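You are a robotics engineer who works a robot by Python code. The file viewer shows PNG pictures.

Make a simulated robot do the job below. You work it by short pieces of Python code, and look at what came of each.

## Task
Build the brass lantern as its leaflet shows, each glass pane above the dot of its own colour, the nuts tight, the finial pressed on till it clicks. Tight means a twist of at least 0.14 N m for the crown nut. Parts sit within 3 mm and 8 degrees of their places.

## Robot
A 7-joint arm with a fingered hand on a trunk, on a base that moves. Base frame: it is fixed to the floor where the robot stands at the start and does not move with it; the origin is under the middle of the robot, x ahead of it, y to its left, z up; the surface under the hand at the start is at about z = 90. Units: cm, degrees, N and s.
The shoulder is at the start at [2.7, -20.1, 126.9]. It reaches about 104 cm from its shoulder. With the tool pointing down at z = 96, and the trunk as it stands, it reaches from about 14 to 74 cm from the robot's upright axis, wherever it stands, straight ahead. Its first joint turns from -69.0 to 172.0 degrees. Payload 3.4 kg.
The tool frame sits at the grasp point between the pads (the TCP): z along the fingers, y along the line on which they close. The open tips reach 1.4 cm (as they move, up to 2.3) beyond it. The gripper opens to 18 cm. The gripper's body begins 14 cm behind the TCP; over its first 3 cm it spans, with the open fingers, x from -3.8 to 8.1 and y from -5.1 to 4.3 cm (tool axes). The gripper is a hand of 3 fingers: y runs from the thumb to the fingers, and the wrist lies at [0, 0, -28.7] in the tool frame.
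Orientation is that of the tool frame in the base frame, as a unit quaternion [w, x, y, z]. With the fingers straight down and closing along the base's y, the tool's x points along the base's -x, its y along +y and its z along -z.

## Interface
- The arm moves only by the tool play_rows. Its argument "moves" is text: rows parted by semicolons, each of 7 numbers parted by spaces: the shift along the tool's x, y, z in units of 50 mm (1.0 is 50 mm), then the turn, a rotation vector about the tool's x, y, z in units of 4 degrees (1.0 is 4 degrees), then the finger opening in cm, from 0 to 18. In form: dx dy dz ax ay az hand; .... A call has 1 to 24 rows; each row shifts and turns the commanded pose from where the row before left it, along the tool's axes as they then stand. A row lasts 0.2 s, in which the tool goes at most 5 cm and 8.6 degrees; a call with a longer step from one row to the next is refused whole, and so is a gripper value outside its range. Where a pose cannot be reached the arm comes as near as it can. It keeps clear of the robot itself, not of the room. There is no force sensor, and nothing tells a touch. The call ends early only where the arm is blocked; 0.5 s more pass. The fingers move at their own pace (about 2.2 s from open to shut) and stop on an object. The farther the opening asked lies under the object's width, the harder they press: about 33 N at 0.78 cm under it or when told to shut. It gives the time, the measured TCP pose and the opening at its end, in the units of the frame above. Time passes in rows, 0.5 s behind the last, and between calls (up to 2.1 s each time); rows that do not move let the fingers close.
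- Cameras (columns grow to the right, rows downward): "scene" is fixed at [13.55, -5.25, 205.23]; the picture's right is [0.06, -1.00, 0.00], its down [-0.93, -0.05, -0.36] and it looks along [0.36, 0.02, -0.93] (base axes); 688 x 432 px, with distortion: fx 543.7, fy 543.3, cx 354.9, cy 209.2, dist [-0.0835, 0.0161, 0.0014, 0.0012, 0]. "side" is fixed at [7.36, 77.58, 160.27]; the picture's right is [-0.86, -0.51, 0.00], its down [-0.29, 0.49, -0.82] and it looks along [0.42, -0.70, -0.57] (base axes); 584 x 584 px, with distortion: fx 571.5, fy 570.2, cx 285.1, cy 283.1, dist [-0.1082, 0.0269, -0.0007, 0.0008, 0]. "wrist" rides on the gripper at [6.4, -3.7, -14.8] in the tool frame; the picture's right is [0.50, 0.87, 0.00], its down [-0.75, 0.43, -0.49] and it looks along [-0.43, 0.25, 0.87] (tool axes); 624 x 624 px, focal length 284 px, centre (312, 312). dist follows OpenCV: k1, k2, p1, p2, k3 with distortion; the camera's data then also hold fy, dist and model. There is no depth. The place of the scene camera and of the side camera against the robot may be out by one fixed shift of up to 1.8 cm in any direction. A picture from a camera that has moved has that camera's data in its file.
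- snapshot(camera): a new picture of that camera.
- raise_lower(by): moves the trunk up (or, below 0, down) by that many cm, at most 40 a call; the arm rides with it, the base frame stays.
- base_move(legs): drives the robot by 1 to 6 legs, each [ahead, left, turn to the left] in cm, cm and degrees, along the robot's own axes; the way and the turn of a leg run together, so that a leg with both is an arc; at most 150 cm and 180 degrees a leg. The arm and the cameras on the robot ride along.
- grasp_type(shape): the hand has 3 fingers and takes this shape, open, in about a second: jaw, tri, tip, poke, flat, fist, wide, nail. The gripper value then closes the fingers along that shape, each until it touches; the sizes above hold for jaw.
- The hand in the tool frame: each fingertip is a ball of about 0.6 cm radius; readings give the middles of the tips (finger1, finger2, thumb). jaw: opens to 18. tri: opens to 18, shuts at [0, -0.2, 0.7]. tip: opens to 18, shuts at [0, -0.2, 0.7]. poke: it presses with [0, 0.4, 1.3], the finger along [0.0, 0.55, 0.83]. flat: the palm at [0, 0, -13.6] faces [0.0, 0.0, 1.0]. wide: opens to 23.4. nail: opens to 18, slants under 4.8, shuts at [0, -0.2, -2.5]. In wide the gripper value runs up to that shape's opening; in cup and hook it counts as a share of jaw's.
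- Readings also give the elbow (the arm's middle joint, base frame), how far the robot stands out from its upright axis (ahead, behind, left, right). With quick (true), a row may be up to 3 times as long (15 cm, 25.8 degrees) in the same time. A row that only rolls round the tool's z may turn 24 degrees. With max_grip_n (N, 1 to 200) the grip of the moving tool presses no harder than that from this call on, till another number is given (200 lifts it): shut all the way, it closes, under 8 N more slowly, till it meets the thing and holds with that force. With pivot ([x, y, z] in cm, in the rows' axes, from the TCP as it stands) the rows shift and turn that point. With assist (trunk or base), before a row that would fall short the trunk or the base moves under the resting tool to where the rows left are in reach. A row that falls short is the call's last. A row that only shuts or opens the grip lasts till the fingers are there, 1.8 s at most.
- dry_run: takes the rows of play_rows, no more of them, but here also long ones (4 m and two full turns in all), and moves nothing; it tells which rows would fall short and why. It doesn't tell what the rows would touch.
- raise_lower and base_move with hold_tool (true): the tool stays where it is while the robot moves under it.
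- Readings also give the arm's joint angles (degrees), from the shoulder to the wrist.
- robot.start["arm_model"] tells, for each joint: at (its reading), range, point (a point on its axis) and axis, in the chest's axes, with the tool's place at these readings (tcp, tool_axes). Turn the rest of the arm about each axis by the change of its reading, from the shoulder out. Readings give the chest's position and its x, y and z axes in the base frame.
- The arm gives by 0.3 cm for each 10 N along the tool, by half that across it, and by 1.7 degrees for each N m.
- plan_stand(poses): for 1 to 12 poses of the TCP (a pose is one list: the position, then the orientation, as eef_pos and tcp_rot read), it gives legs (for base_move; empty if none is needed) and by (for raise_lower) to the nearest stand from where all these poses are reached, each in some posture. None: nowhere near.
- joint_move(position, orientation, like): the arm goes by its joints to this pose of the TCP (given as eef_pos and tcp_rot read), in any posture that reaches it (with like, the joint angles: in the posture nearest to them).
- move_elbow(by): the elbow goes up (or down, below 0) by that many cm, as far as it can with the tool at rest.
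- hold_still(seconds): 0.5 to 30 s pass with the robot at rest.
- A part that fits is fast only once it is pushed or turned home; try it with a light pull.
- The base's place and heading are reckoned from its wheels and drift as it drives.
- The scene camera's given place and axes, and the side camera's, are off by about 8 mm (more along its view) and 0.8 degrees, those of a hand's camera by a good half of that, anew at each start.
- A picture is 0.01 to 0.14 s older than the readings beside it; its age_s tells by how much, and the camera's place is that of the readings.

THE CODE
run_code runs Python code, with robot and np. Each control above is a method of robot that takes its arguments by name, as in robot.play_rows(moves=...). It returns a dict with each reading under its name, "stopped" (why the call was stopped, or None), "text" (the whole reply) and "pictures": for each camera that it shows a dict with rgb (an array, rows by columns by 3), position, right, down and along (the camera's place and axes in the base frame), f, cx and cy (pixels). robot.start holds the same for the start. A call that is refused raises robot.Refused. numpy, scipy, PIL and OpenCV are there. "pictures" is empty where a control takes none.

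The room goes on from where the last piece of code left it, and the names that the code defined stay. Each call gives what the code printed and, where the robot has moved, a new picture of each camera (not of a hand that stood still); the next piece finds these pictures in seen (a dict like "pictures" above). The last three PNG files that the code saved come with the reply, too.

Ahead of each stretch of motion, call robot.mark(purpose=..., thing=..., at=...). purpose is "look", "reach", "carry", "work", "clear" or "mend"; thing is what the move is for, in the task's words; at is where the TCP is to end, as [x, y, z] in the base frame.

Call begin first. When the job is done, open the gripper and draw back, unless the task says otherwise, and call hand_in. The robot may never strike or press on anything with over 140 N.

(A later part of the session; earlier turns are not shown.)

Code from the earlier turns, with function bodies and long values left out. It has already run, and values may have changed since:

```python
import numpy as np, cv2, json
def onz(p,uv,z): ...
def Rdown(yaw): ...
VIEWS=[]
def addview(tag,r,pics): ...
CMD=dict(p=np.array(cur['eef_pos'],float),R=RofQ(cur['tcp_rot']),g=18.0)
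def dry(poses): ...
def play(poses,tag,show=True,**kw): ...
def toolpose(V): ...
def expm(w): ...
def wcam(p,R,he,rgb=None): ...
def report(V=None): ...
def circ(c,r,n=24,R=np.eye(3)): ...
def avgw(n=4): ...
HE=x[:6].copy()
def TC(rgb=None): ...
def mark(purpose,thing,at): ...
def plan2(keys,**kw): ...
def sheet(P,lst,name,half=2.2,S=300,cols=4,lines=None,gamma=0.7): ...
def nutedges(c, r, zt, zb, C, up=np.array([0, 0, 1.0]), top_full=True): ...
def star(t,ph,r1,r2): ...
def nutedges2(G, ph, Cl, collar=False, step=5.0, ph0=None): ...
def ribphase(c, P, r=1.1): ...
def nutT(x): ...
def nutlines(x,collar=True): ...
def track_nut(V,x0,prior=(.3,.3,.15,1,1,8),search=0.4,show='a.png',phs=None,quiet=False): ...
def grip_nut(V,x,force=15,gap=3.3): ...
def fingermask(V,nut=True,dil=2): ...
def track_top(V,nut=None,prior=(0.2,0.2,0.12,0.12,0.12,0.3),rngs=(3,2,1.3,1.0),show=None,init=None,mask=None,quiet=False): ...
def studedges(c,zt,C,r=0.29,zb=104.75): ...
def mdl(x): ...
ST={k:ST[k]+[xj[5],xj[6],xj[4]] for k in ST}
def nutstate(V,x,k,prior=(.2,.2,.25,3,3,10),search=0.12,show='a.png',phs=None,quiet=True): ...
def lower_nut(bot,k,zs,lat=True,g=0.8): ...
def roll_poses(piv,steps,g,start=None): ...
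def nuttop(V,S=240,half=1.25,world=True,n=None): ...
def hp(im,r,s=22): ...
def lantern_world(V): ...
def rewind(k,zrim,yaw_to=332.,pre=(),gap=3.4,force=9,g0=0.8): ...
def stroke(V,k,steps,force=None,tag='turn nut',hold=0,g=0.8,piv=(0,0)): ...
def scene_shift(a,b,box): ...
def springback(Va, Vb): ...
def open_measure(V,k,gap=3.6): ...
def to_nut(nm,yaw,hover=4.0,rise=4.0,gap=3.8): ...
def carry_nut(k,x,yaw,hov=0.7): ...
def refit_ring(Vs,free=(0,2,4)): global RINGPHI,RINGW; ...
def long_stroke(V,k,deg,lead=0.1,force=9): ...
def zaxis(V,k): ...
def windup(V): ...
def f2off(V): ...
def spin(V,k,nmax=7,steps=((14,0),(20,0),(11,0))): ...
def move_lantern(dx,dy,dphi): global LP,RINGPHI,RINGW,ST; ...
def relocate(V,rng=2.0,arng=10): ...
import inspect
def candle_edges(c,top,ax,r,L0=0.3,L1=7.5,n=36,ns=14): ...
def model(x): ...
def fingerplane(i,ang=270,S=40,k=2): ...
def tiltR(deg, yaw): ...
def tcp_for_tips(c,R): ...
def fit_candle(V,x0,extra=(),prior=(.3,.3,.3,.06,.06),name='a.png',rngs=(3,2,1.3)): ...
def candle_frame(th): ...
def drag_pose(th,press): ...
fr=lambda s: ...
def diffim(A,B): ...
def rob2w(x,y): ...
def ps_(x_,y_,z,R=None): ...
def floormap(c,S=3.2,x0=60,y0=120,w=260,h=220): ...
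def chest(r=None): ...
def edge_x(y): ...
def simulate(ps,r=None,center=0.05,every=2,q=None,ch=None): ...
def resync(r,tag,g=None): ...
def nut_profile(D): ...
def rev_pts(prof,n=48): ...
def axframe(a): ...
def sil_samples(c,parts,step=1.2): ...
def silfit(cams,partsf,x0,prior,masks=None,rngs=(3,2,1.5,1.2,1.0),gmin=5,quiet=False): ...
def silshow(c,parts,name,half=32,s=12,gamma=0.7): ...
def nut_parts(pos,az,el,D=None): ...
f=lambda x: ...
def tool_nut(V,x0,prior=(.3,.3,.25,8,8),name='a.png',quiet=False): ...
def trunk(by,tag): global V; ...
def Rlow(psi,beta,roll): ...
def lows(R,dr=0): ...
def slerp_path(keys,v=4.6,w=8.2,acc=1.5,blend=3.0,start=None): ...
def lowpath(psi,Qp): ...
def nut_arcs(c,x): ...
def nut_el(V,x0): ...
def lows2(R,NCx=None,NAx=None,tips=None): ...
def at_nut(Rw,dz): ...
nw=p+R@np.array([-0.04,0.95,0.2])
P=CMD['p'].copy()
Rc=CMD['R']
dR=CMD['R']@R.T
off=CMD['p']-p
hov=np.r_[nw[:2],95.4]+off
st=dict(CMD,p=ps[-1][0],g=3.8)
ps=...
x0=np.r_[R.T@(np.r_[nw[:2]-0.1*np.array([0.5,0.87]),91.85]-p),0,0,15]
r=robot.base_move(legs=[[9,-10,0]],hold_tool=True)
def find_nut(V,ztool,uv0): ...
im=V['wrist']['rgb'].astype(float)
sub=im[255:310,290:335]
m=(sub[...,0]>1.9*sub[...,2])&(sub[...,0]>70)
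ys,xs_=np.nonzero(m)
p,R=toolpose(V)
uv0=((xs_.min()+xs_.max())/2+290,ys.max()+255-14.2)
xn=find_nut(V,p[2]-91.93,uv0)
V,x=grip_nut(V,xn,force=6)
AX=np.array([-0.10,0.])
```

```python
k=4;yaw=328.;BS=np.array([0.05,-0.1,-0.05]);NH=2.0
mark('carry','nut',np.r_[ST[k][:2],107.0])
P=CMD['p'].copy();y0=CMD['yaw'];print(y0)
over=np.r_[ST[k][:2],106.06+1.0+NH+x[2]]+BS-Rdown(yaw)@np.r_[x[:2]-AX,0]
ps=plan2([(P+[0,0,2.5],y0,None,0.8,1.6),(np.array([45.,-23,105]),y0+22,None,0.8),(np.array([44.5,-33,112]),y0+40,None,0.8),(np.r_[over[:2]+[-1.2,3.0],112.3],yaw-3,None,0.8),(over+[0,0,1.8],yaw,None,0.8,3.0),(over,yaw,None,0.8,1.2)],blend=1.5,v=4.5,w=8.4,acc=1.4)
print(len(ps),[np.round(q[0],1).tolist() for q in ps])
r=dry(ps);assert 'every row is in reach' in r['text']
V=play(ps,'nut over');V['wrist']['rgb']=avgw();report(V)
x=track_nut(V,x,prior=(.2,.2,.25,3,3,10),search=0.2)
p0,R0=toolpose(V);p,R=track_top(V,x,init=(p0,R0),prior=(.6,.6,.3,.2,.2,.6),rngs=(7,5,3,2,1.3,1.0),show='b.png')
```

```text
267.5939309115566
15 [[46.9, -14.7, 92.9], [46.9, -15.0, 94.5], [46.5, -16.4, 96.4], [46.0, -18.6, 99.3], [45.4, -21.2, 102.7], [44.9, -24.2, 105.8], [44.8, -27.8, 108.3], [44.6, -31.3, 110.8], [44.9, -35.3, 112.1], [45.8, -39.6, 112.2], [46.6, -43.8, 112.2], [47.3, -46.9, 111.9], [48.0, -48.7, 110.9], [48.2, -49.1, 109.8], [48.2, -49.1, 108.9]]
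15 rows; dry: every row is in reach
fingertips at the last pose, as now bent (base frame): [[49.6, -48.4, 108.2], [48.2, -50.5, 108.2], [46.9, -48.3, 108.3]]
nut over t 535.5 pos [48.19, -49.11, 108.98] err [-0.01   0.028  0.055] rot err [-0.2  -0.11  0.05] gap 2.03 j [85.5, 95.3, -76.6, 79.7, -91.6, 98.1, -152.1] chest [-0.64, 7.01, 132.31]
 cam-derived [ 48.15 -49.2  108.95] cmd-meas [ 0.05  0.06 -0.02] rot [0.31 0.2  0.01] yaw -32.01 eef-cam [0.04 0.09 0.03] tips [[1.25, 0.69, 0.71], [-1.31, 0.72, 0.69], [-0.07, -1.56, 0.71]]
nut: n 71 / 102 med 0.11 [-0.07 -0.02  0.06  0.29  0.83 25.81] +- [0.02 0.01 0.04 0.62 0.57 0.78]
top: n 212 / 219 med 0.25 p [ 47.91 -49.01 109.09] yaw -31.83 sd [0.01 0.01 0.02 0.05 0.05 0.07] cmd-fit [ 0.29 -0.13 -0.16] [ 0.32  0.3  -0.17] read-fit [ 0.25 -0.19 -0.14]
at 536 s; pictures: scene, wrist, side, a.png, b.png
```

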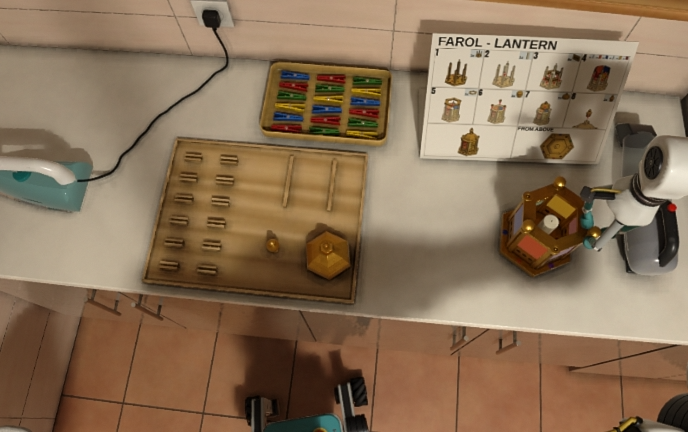

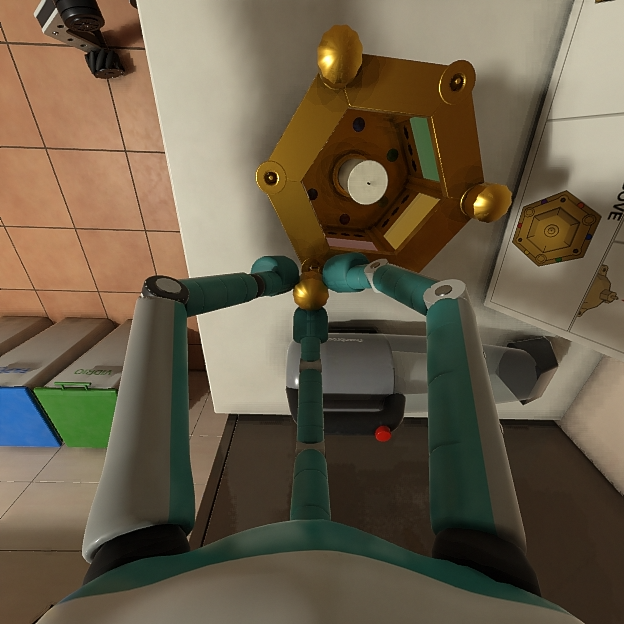

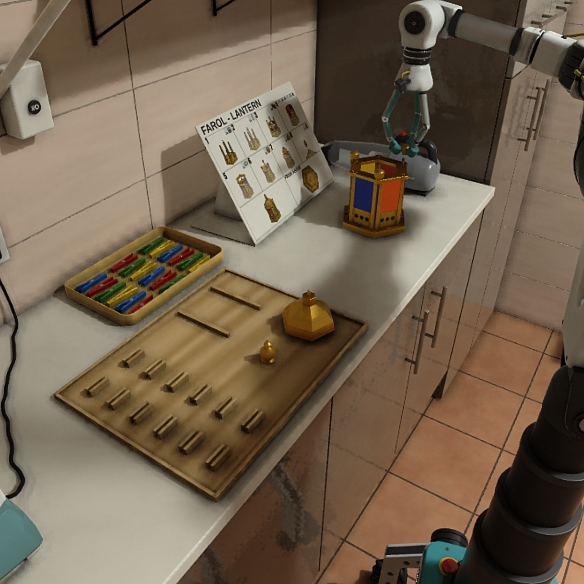

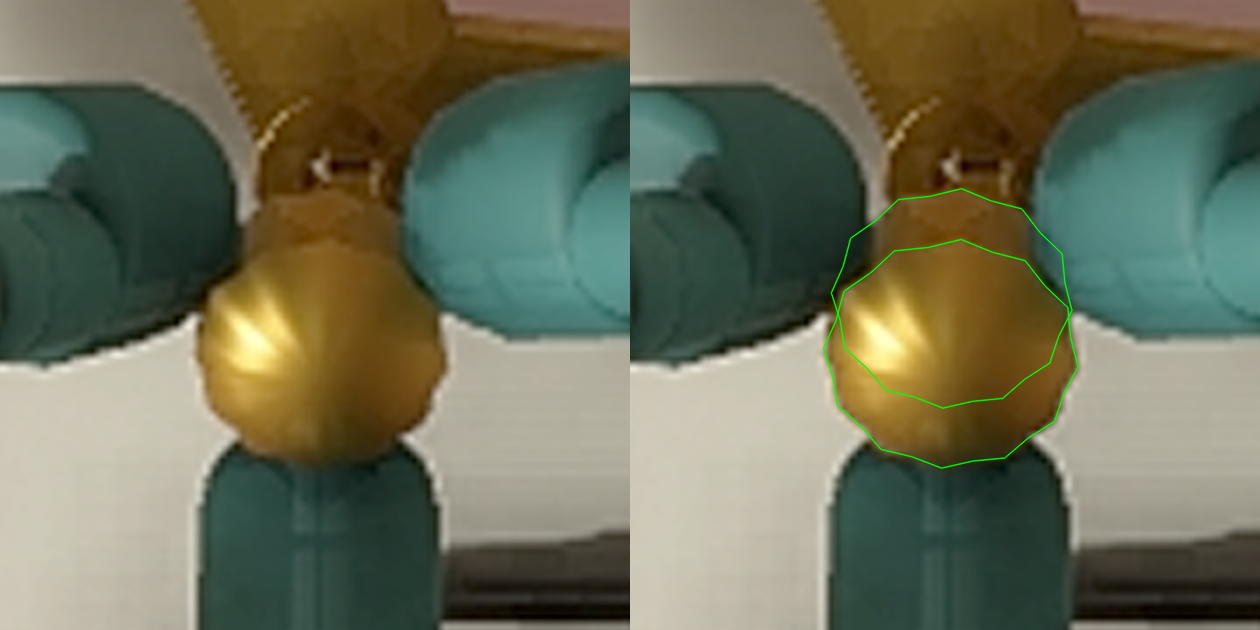

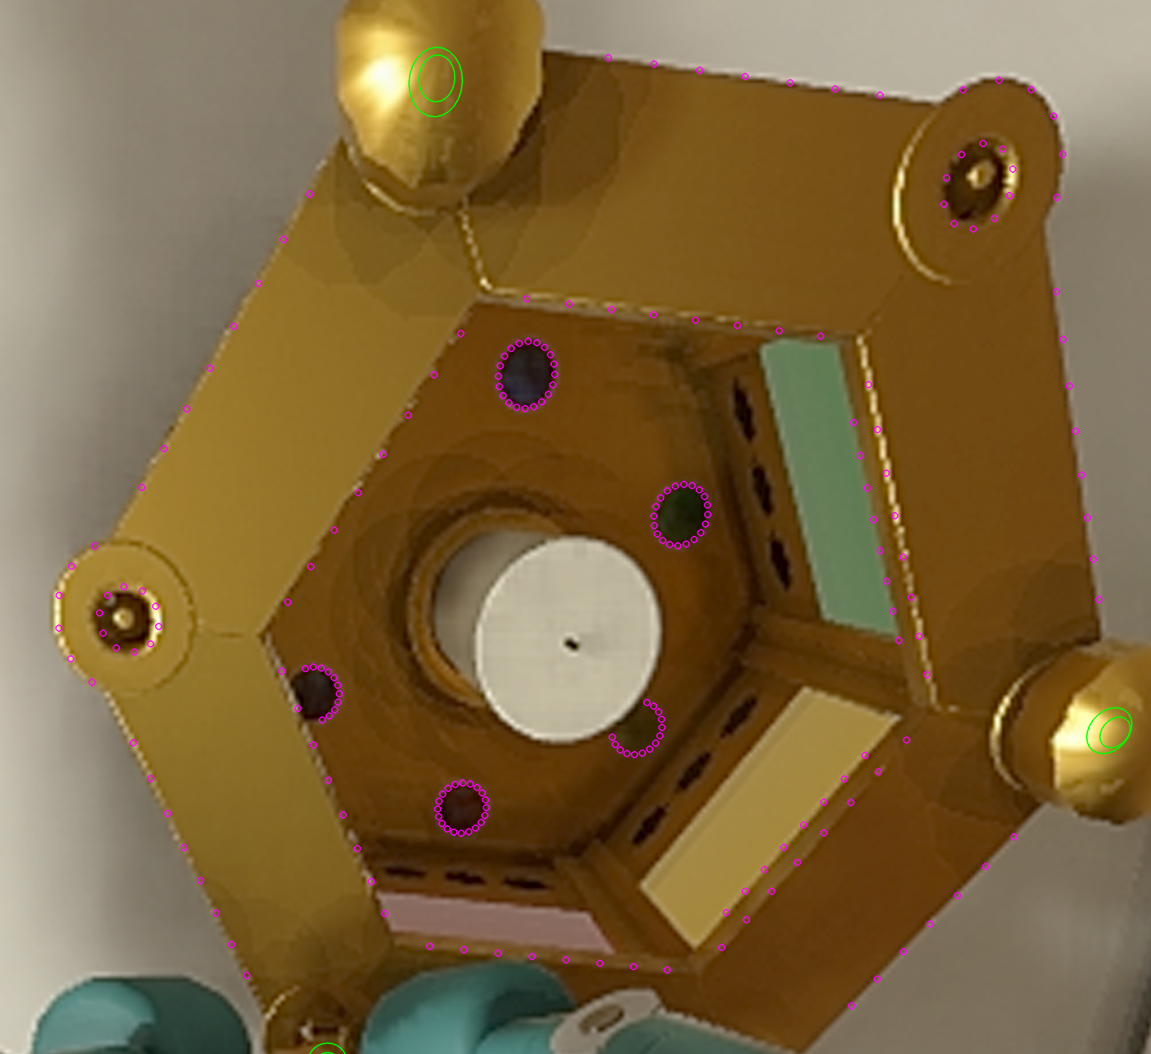

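```python
vs=[v for v in VIEWS if v['tag'] in('over candle','touch candle','right candle')]+[VIEWS[172]]
cams=[wcam(*v['fit'],HE,v['wrist']['rgb']) for v in vs]
sheet(ST[4]-[0,0,0.5],[(c,i) for i,c in enumerate(cams)],'c.png',half=1.3,S=390,lines=[circ(ST[4],0.2),circ(ST[4]-[0,0,0.15],0.3),circ(ST[4]-[0,0,1.31],0.3)])
x,p,R,bot=nutstate(V,x,k)
```

```text
 nut in hand [-0.08 -0.02  0.07  0.23  0.88 25.84] | bottom z 107.01 off [-0.3  -0.11] rim off [-0.32 -0.13] lean [-0.5 -0.6] world phase 24.0 | tcp z 109.08 stud in tool [0.21 0.17] cmd-fit [ 0.28 -0.12 -0.15] [ 0.3   0.25 -0.2 ] read-fit [ 0.23 -0.18 -0.13] yaw read-fit -0.21
at 536 s; pictures: c.png, a.png
```

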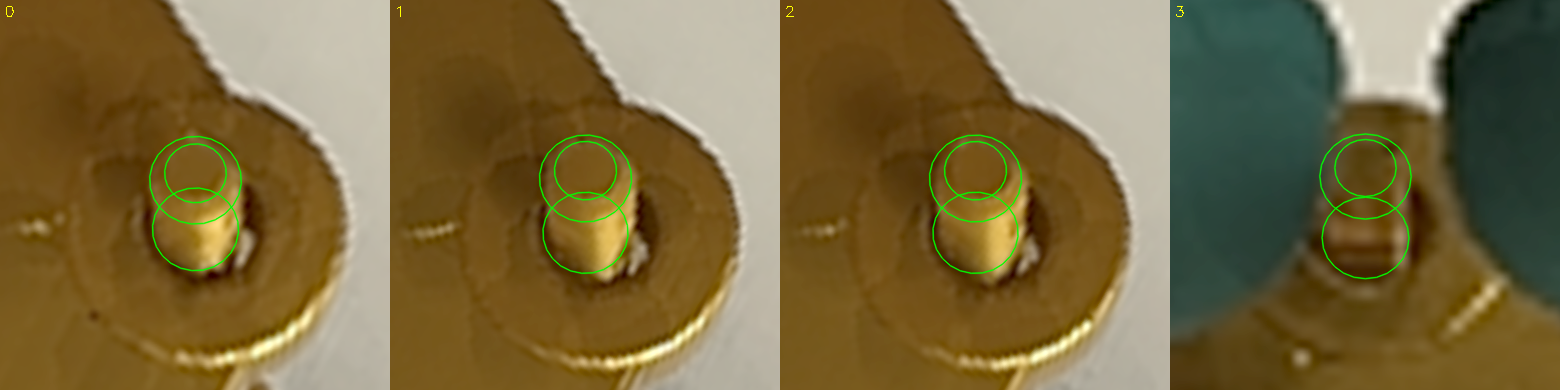

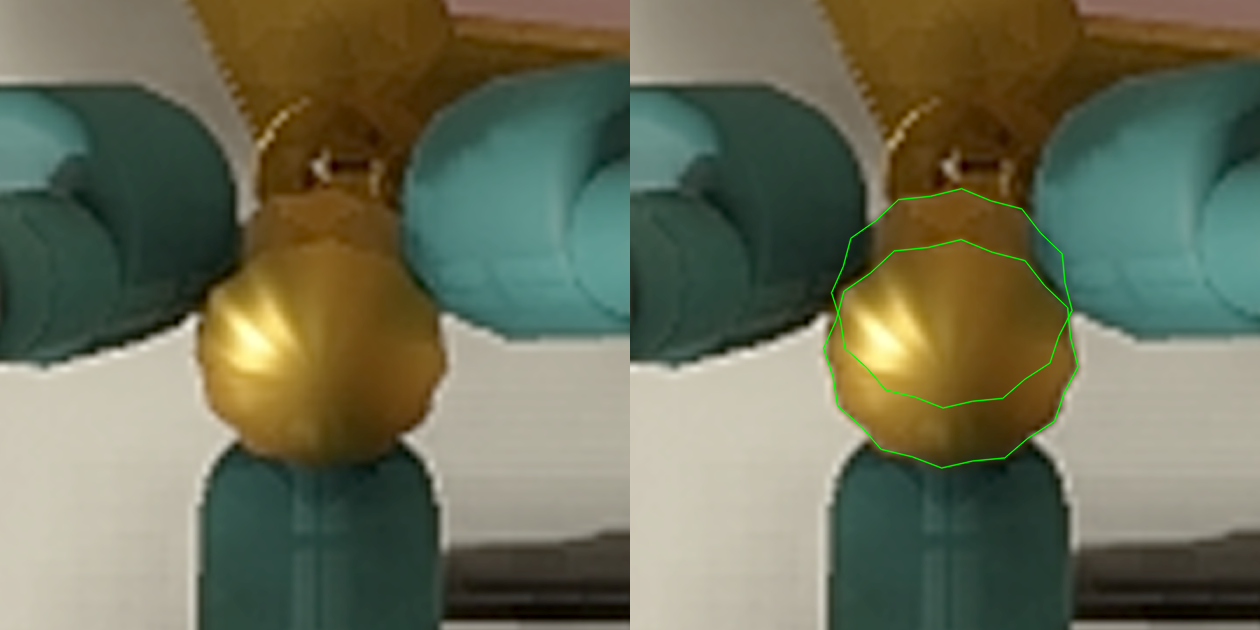

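```python
Rgoal=CMD['R'].copy();CMD['R']=expm([-0.3,-0.25,0.1])@CMD['R']
BS=np.array([0.34,-0.04,-0.15])
P=CMD['p'].copy();d=ST[k][:2]-bot[:2]
V=play([(P+np.r_[d*f,z-bot[2]],Rgoal,0.8) for f,z in ((0.6,106.8),(1.0,106.5),(1.0,106.35))],'nut down');V['wrist']['rgb']=avgw(6)
x,p,R,bot=nutstate(V,x,k)
```

```text
nut down t 536.5 pos [48.66, -49.06, 108.34] err [ 0.163 -0.036  0.076] rot err [0.35 0.32 0.15] gap 2.03 j [85.0, 94.4, -77.0, 78.6, -91.1, 97.7, -152.3] chest [-0.63, 7.01, 132.31]
 nut in hand [-0.07 -0.03  0.06  0.71  0.85 25.8 ] | bottom z 106.40 off [0.07 0.14] rim off [0.09 0.09] lean [ 0.6 -1.3] world phase 23.9 | tcp z 108.46 stud in tool [-0.2  -0.05] cmd-fit [ 0.17 -0.23 -0.19] [-0.23 -0.4  -0.13] read-fit [ 0.19 -0.17 -0.17] yaw read-fit -0.08
at 537 s; pictures: scene, wrist, side, a.png
```

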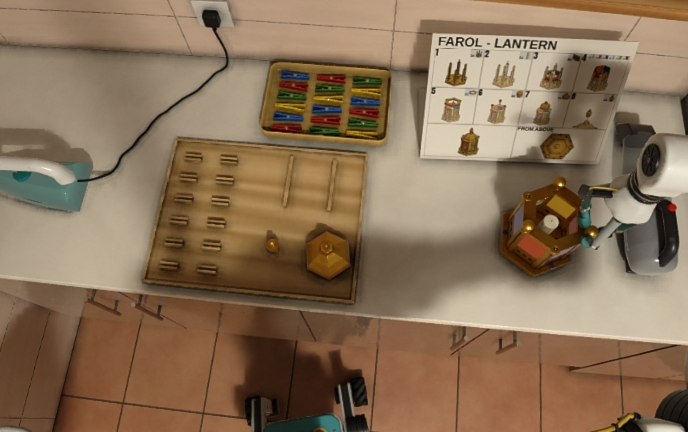

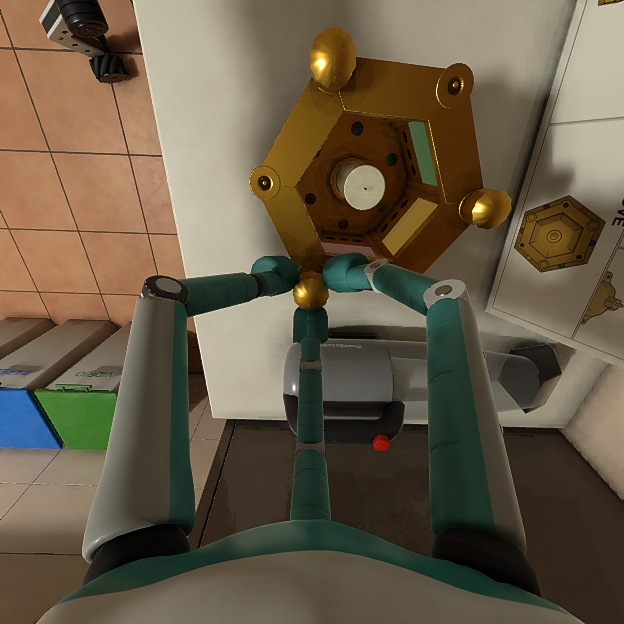

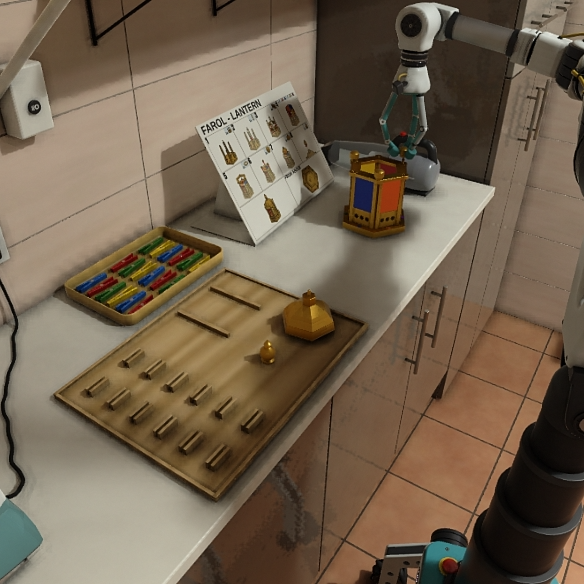

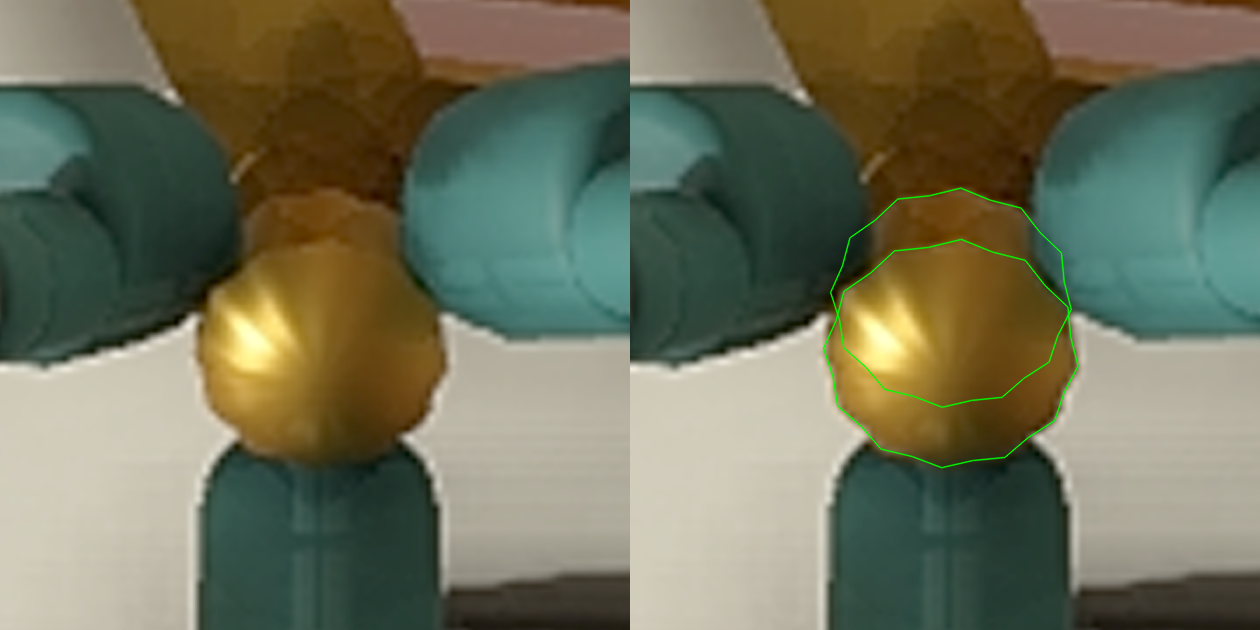

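```python
b2=bot.copy();b2[:2]=ST[k][:2]+np.array([0.07,0.105])
V=lower_nut(b2,4,[106.33,106.22,106.0,105.7,105.45])
x,p,R,bot=nutstate(V,x,k)
```

```text
nut down t 537.9 pos [48.5, -49.16, 107.32] err [ 0.073 -0.031  0.005] rot err [0.29 0.42 0.15] gap 2.03 j [84.1, 94.7, -77.8, 78.7, -90.7, 96.2, -152.4] chest [-0.64, 7.01, 132.31]
 nut in hand [-0.07 -0.03  0.03  0.75  1.08 25.82] | bottom z 105.44 off [-0.03  0.05] rim off [-0.01 -0.01] lean [ 0.5 -1.5] world phase 23.9 | tcp z 107.47 stud in tool [-0.05 -0.02] cmd-fit [ 0.2  -0.23 -0.16] [-0.19 -0.42 -0.12] read-fit [ 0.17 -0.24 -0.09] yaw read-fit -0.12
at 538 s; pictures: scene, wrist, side, a.png
```

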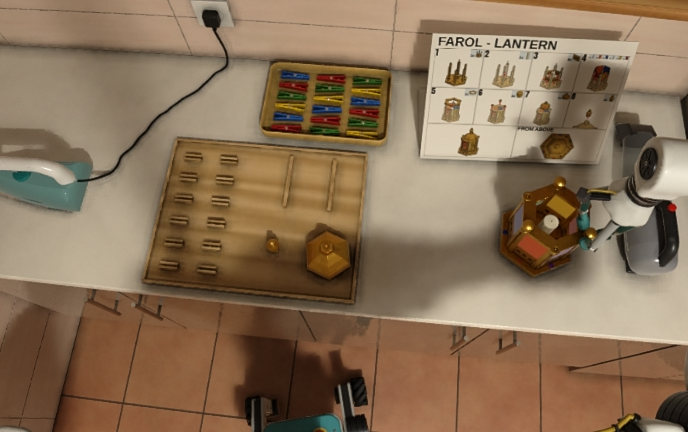

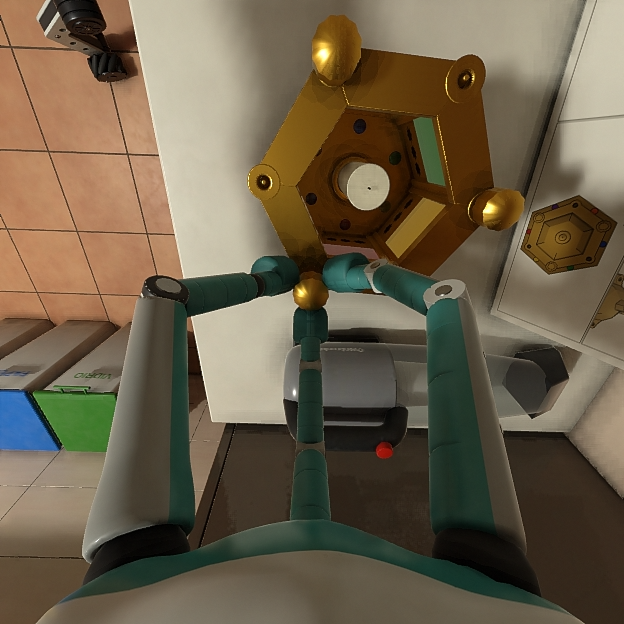

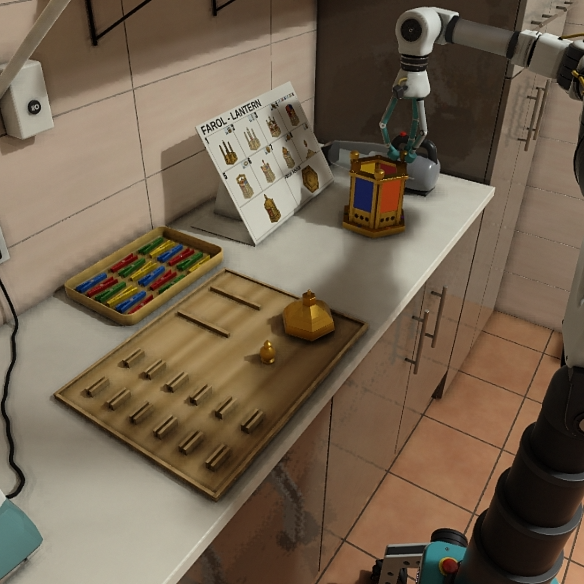

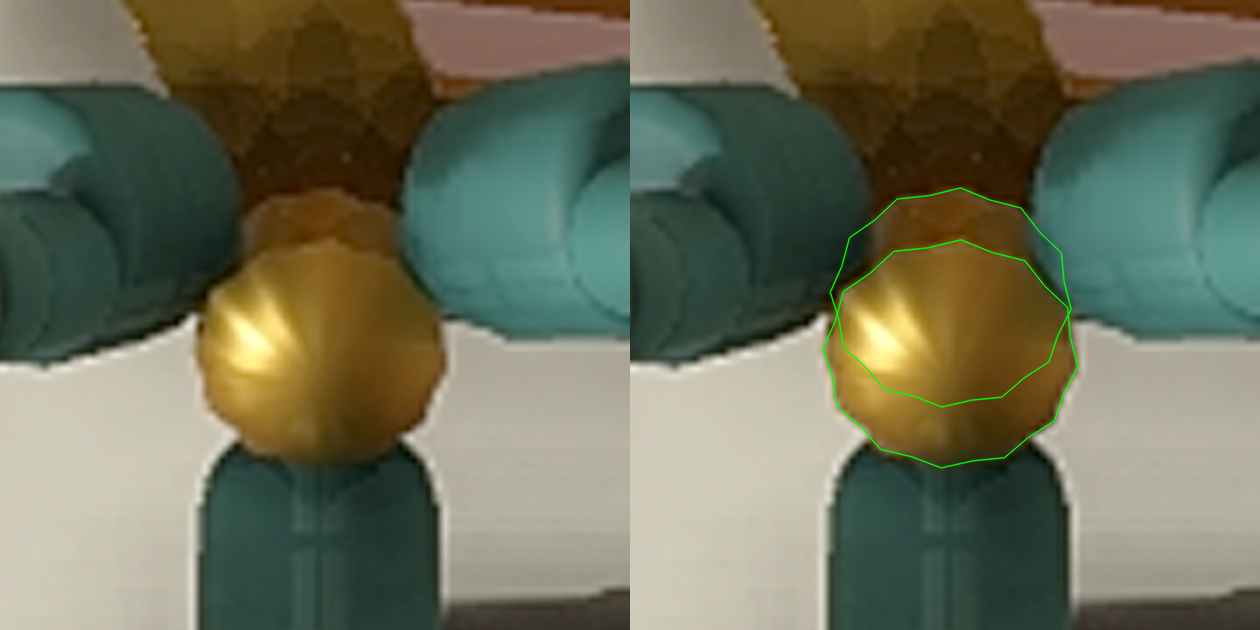

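```python
BS=np.array([0.26,-0.13,-0.16])
V=lower_nut(bot,4,[105.25,105.08,104.95],lat=False)
x,p,R,bot=nutstate(V,x,k)
for i in (141,142,143,144,145,146,147,148,149,150,151,152,153,154,155,156):
    v=VIEWS[i];print(i,v['tag'],'bot %.2f'%v['bot'][2],'nutz %.2f'%v['nut'][2],'cmd-fit z %.2f'%(v['cmd']['p'][2]-v['fit'][0][2]),'yaw %.0f'%v['cmd']['yaw'],'slip',round(v.get('slip',0),1),'lag %.2f'%lantern_world(v),v['tips'][:,:2].tolist())
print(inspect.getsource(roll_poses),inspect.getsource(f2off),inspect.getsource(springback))
```

```text
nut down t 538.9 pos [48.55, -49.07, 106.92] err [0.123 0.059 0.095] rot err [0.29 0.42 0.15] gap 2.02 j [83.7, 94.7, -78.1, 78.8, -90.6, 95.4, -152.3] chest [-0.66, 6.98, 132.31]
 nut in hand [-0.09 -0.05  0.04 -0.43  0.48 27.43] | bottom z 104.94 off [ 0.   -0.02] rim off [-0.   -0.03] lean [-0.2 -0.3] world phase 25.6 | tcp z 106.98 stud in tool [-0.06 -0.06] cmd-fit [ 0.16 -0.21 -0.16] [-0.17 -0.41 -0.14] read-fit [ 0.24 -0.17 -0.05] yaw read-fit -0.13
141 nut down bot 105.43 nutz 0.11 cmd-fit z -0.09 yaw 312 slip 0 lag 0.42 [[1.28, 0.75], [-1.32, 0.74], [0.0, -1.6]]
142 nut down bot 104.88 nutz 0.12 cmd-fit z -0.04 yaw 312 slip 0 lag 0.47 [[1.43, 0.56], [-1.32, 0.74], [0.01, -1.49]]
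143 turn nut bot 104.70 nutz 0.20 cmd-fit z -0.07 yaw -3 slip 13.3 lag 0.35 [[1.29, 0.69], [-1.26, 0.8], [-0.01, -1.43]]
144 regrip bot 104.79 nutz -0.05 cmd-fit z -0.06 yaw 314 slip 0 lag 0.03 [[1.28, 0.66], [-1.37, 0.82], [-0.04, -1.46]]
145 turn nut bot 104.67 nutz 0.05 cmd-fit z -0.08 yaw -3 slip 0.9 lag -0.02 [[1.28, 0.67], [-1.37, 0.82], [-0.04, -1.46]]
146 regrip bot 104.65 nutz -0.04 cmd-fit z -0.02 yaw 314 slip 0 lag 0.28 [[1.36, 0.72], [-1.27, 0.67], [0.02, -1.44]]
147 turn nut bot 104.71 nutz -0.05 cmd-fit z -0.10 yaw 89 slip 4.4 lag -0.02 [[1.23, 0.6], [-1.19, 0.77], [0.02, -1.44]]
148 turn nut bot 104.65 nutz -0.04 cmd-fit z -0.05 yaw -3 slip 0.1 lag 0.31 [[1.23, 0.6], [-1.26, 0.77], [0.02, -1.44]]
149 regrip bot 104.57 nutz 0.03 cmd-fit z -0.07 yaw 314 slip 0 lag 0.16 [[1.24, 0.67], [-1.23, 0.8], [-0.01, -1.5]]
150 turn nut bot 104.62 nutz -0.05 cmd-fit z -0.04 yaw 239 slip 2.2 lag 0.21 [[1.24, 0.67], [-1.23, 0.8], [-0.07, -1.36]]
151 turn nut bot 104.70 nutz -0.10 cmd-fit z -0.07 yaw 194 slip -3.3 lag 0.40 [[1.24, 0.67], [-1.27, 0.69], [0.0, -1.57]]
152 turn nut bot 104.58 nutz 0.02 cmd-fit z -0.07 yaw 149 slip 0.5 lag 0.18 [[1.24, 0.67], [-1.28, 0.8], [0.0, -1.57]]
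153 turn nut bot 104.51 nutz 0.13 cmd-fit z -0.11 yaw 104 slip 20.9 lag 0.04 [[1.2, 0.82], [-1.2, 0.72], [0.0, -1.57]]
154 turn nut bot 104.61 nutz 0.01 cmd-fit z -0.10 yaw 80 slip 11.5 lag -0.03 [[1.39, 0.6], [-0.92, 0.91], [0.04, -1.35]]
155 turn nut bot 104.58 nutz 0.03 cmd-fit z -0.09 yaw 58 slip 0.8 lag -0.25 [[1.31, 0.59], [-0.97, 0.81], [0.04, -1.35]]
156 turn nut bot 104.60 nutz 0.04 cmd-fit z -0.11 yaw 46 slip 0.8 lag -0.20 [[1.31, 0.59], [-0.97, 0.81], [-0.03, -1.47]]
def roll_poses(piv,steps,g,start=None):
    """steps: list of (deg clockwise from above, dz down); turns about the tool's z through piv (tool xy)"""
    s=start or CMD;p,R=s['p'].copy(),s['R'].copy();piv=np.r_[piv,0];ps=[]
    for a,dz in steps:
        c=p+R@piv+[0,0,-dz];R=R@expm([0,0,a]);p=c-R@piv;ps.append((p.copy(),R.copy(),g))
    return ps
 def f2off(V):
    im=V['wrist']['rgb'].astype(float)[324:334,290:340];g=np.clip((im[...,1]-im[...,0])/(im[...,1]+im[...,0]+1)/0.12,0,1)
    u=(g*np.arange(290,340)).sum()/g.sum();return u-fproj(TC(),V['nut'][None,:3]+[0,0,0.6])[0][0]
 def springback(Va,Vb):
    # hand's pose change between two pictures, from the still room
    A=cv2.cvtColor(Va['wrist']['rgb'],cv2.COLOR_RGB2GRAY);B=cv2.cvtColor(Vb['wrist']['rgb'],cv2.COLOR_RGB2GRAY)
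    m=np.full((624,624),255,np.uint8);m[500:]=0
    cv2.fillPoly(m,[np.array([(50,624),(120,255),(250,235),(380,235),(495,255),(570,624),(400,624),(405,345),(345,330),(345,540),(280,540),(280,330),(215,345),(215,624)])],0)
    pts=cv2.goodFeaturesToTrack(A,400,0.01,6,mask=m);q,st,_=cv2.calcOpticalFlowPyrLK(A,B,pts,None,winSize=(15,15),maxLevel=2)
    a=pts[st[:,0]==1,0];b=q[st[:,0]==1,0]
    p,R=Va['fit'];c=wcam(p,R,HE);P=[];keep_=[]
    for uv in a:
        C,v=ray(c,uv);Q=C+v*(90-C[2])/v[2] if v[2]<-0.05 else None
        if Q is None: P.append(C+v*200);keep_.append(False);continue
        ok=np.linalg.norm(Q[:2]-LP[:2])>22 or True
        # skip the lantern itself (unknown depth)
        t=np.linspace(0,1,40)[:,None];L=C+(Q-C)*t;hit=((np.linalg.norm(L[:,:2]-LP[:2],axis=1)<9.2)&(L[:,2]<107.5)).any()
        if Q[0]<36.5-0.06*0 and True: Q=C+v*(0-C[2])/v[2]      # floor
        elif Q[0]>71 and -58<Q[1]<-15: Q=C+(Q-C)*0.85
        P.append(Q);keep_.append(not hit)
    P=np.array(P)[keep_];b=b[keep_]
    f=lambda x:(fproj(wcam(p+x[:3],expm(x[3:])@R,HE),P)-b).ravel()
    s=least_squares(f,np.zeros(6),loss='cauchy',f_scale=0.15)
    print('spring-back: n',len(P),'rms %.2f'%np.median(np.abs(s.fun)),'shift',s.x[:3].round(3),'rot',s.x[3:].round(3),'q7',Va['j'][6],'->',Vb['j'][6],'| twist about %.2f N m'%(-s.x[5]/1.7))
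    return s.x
at 539 s; pictures: scene, wrist, side, a.png
```

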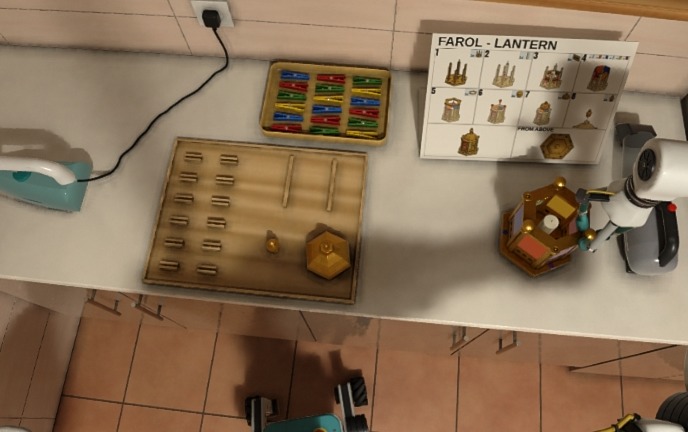

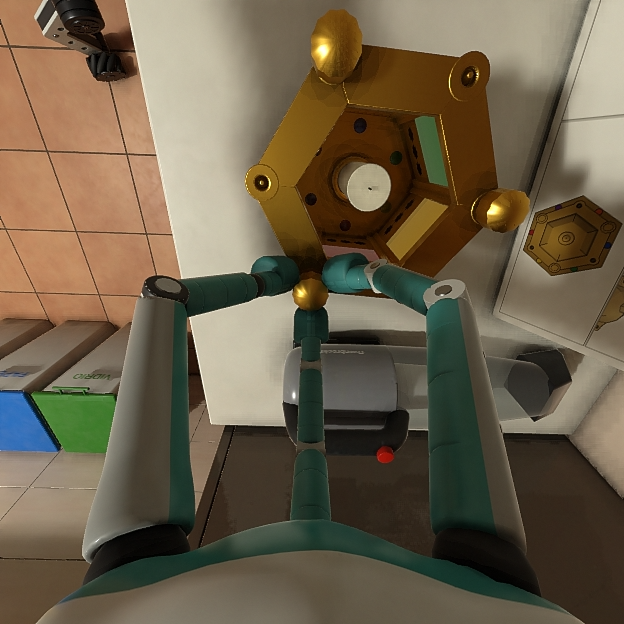

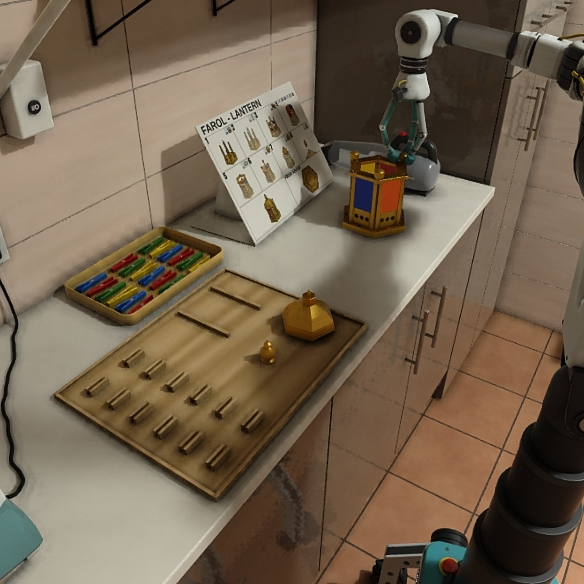

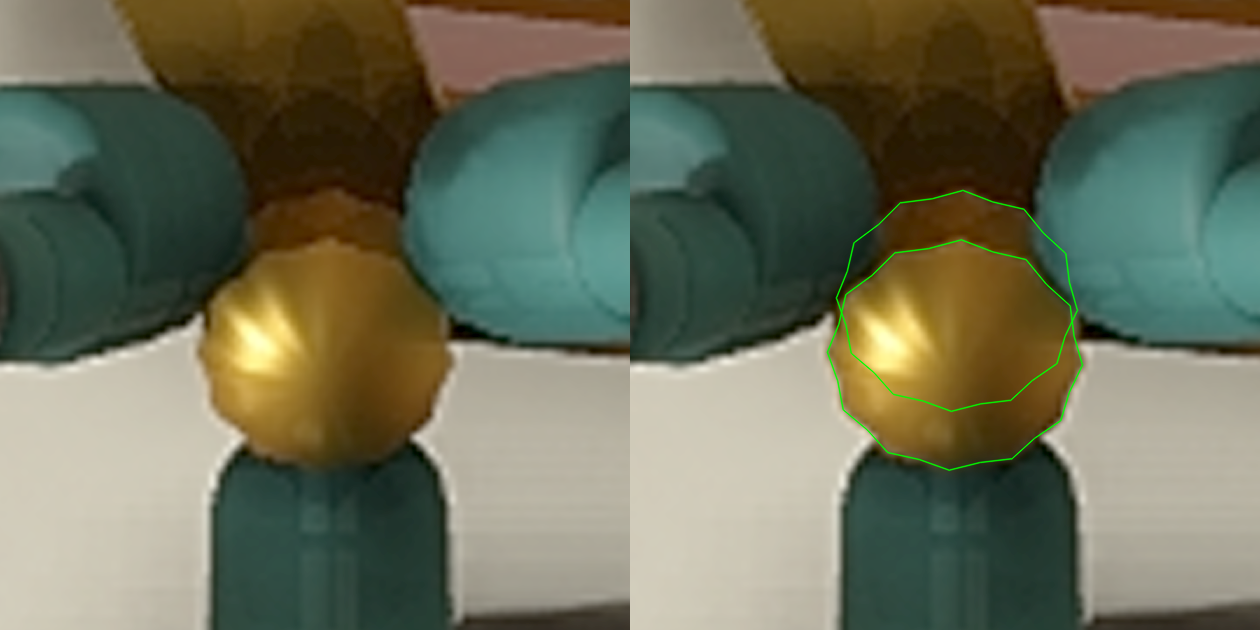

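```python
mark('work','nut',np.r_[ST[4][:2],106.7]);TURN=[]
BS=np.array([0.24,-0.13,-0.16])
V=long_stroke(V,4,314,lead=0.14)
```

```text
turn nut t 542.7 pos [48.49, -49.03, 106.74] err [0.07  0.035 0.055] rot err [ 0.21  0.27 -0.03] gap 1.89 j [73.7, 95.3, -69.6, 79.3, -89.3, 93.9, 161.9] chest [-0.64, 6.99, 132.32]
 nut in hand [-0.05 -0.02 -0.12  0.25  0.44 26.67] | bottom z 104.97 off [-0.01 -0.04] rim off [ 0.   -0.06] lean [ 0.4 -0.6] world phase 10.5 | tcp z 106.84 stud in tool [-0. -0.] cmd-fit [ 0.24 -0.13 -0.16] [-0.27 -0.07  0.19] read-fit [ 0.25 -0.23 -0.04] yaw read-fit 0.18
 turned 314 (total 314), slip mod 30: -0.8 lag 0.19 tips [[1.21, 0.66, 0.71], [-1.31, 0.72, 0.69], [-0.01, -1.48, 0.64]]
at 543 s; pictures: scene, wrist, side, a.png
```

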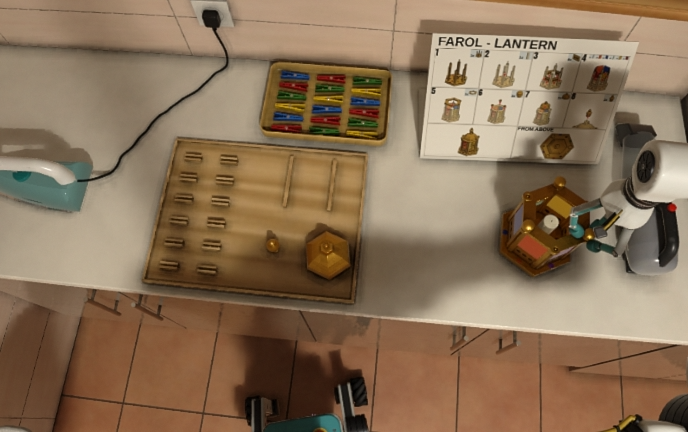

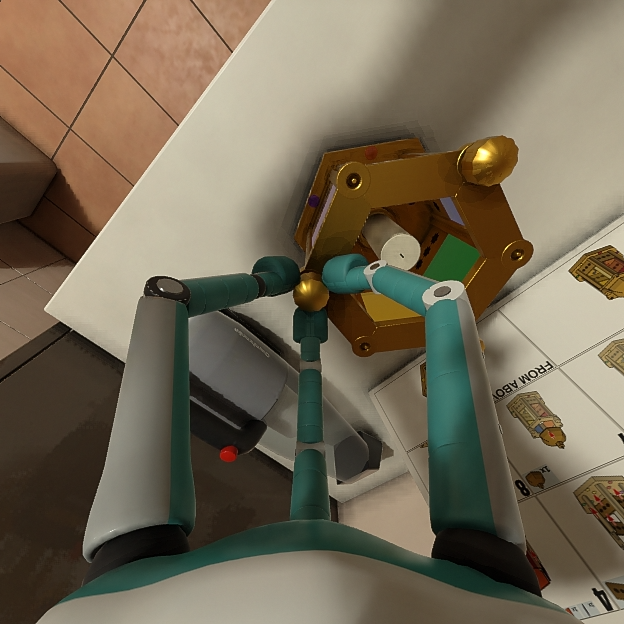

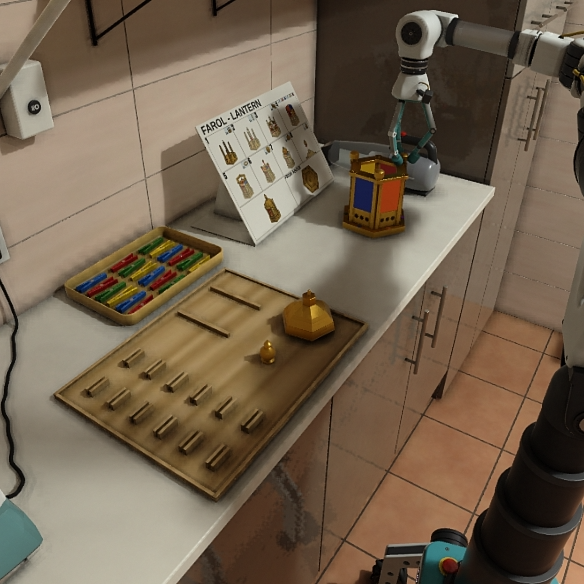

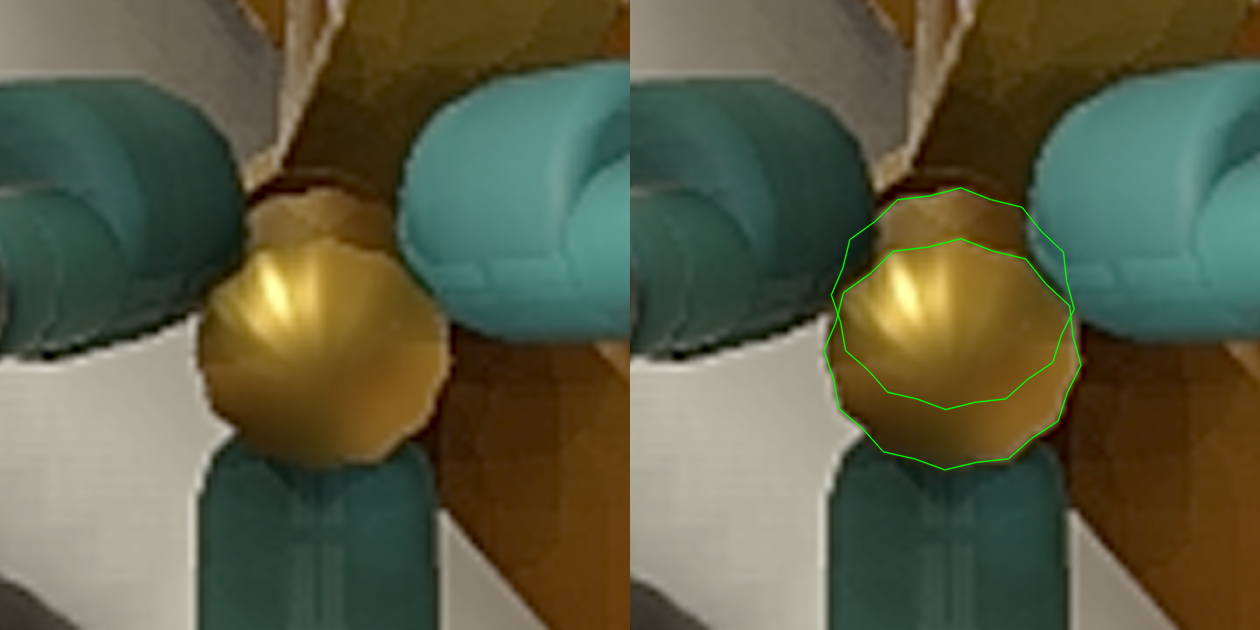

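```python
BS=np.array([0.24,-0.15,-0.16])
V=rewind(4,106.74,yaw_to=331.)
ok=np.abs(V['nut'][:2]-AX).max()<0.2 and abs(V['bot'][2]-104.85)<0.25
if ok: V=long_stroke(V,4,317)
```

```text
regrip t 548.2 pos [48.57, -49.06, 106.63] err [0.15  0.025 0.   ] rot err [0.34 0.33 0.08] gap 2.23 j [64.0, 95.4, -60.9, 78.9, -88.2, 93.4, -155.2] chest [-0.57, 7.13, 132.07]
 nut in hand [-0.18 -0.01 -0.07  0.14  0.12 10.46] | bottom z 104.84 off [-0.   -0.03] rim off [ 0.01 -0.05] lean [ 0.5 -0.4] world phase 11.6 | tcp z 106.77 stud in tool [-0.14 -0.04] cmd-fit [ 0.13 -0.25 -0.14] [-0.22 -0.39 -0.11] read-fit [ 0.29 -0.2  -0.03] yaw read-fit -0.13
[[1.26, 0.72, 0.55], [-1.26, 0.79, 0.6], [0.02, -1.4, 0.56]]
turn nut t 552.0 pos [48.6, -48.95, 106.47] err [ 0.18   0.135 -0.06 ] rot err [ 0.44  0.38 -0.03] gap 2.16 j [56.5, 96.0, -54.5, 79.0, -87.0, 92.4, 161.8] chest [-0.67, 7.14, 131.99]
 nut in hand [-0.13 -0.04 -0.12  0.13  0.26  7.67] | bottom z 104.75 off [ 0.03 -0.01] rim off [ 0.05 -0.03] lean [ 0.5 -0.5] world phase 21.7 | tcp z 106.63 stud in tool [-0.09 -0.08] cmd-fit [ 0.18 -0.25 -0.1 ] [-0.3  -0.31 -0.07] read-fit [ 0.24 -0.24  0.07] yaw read-fit -0.11
 turned 317 (total 631), slip mod 30: -2.8 lag -0.07 tips [[1.18, 0.71, 0.68], [-1.33, 0.69, 0.61], [0.07, -1.6, 0.62]]
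at 552 s; pictures: scene, wrist, side, a.png
```

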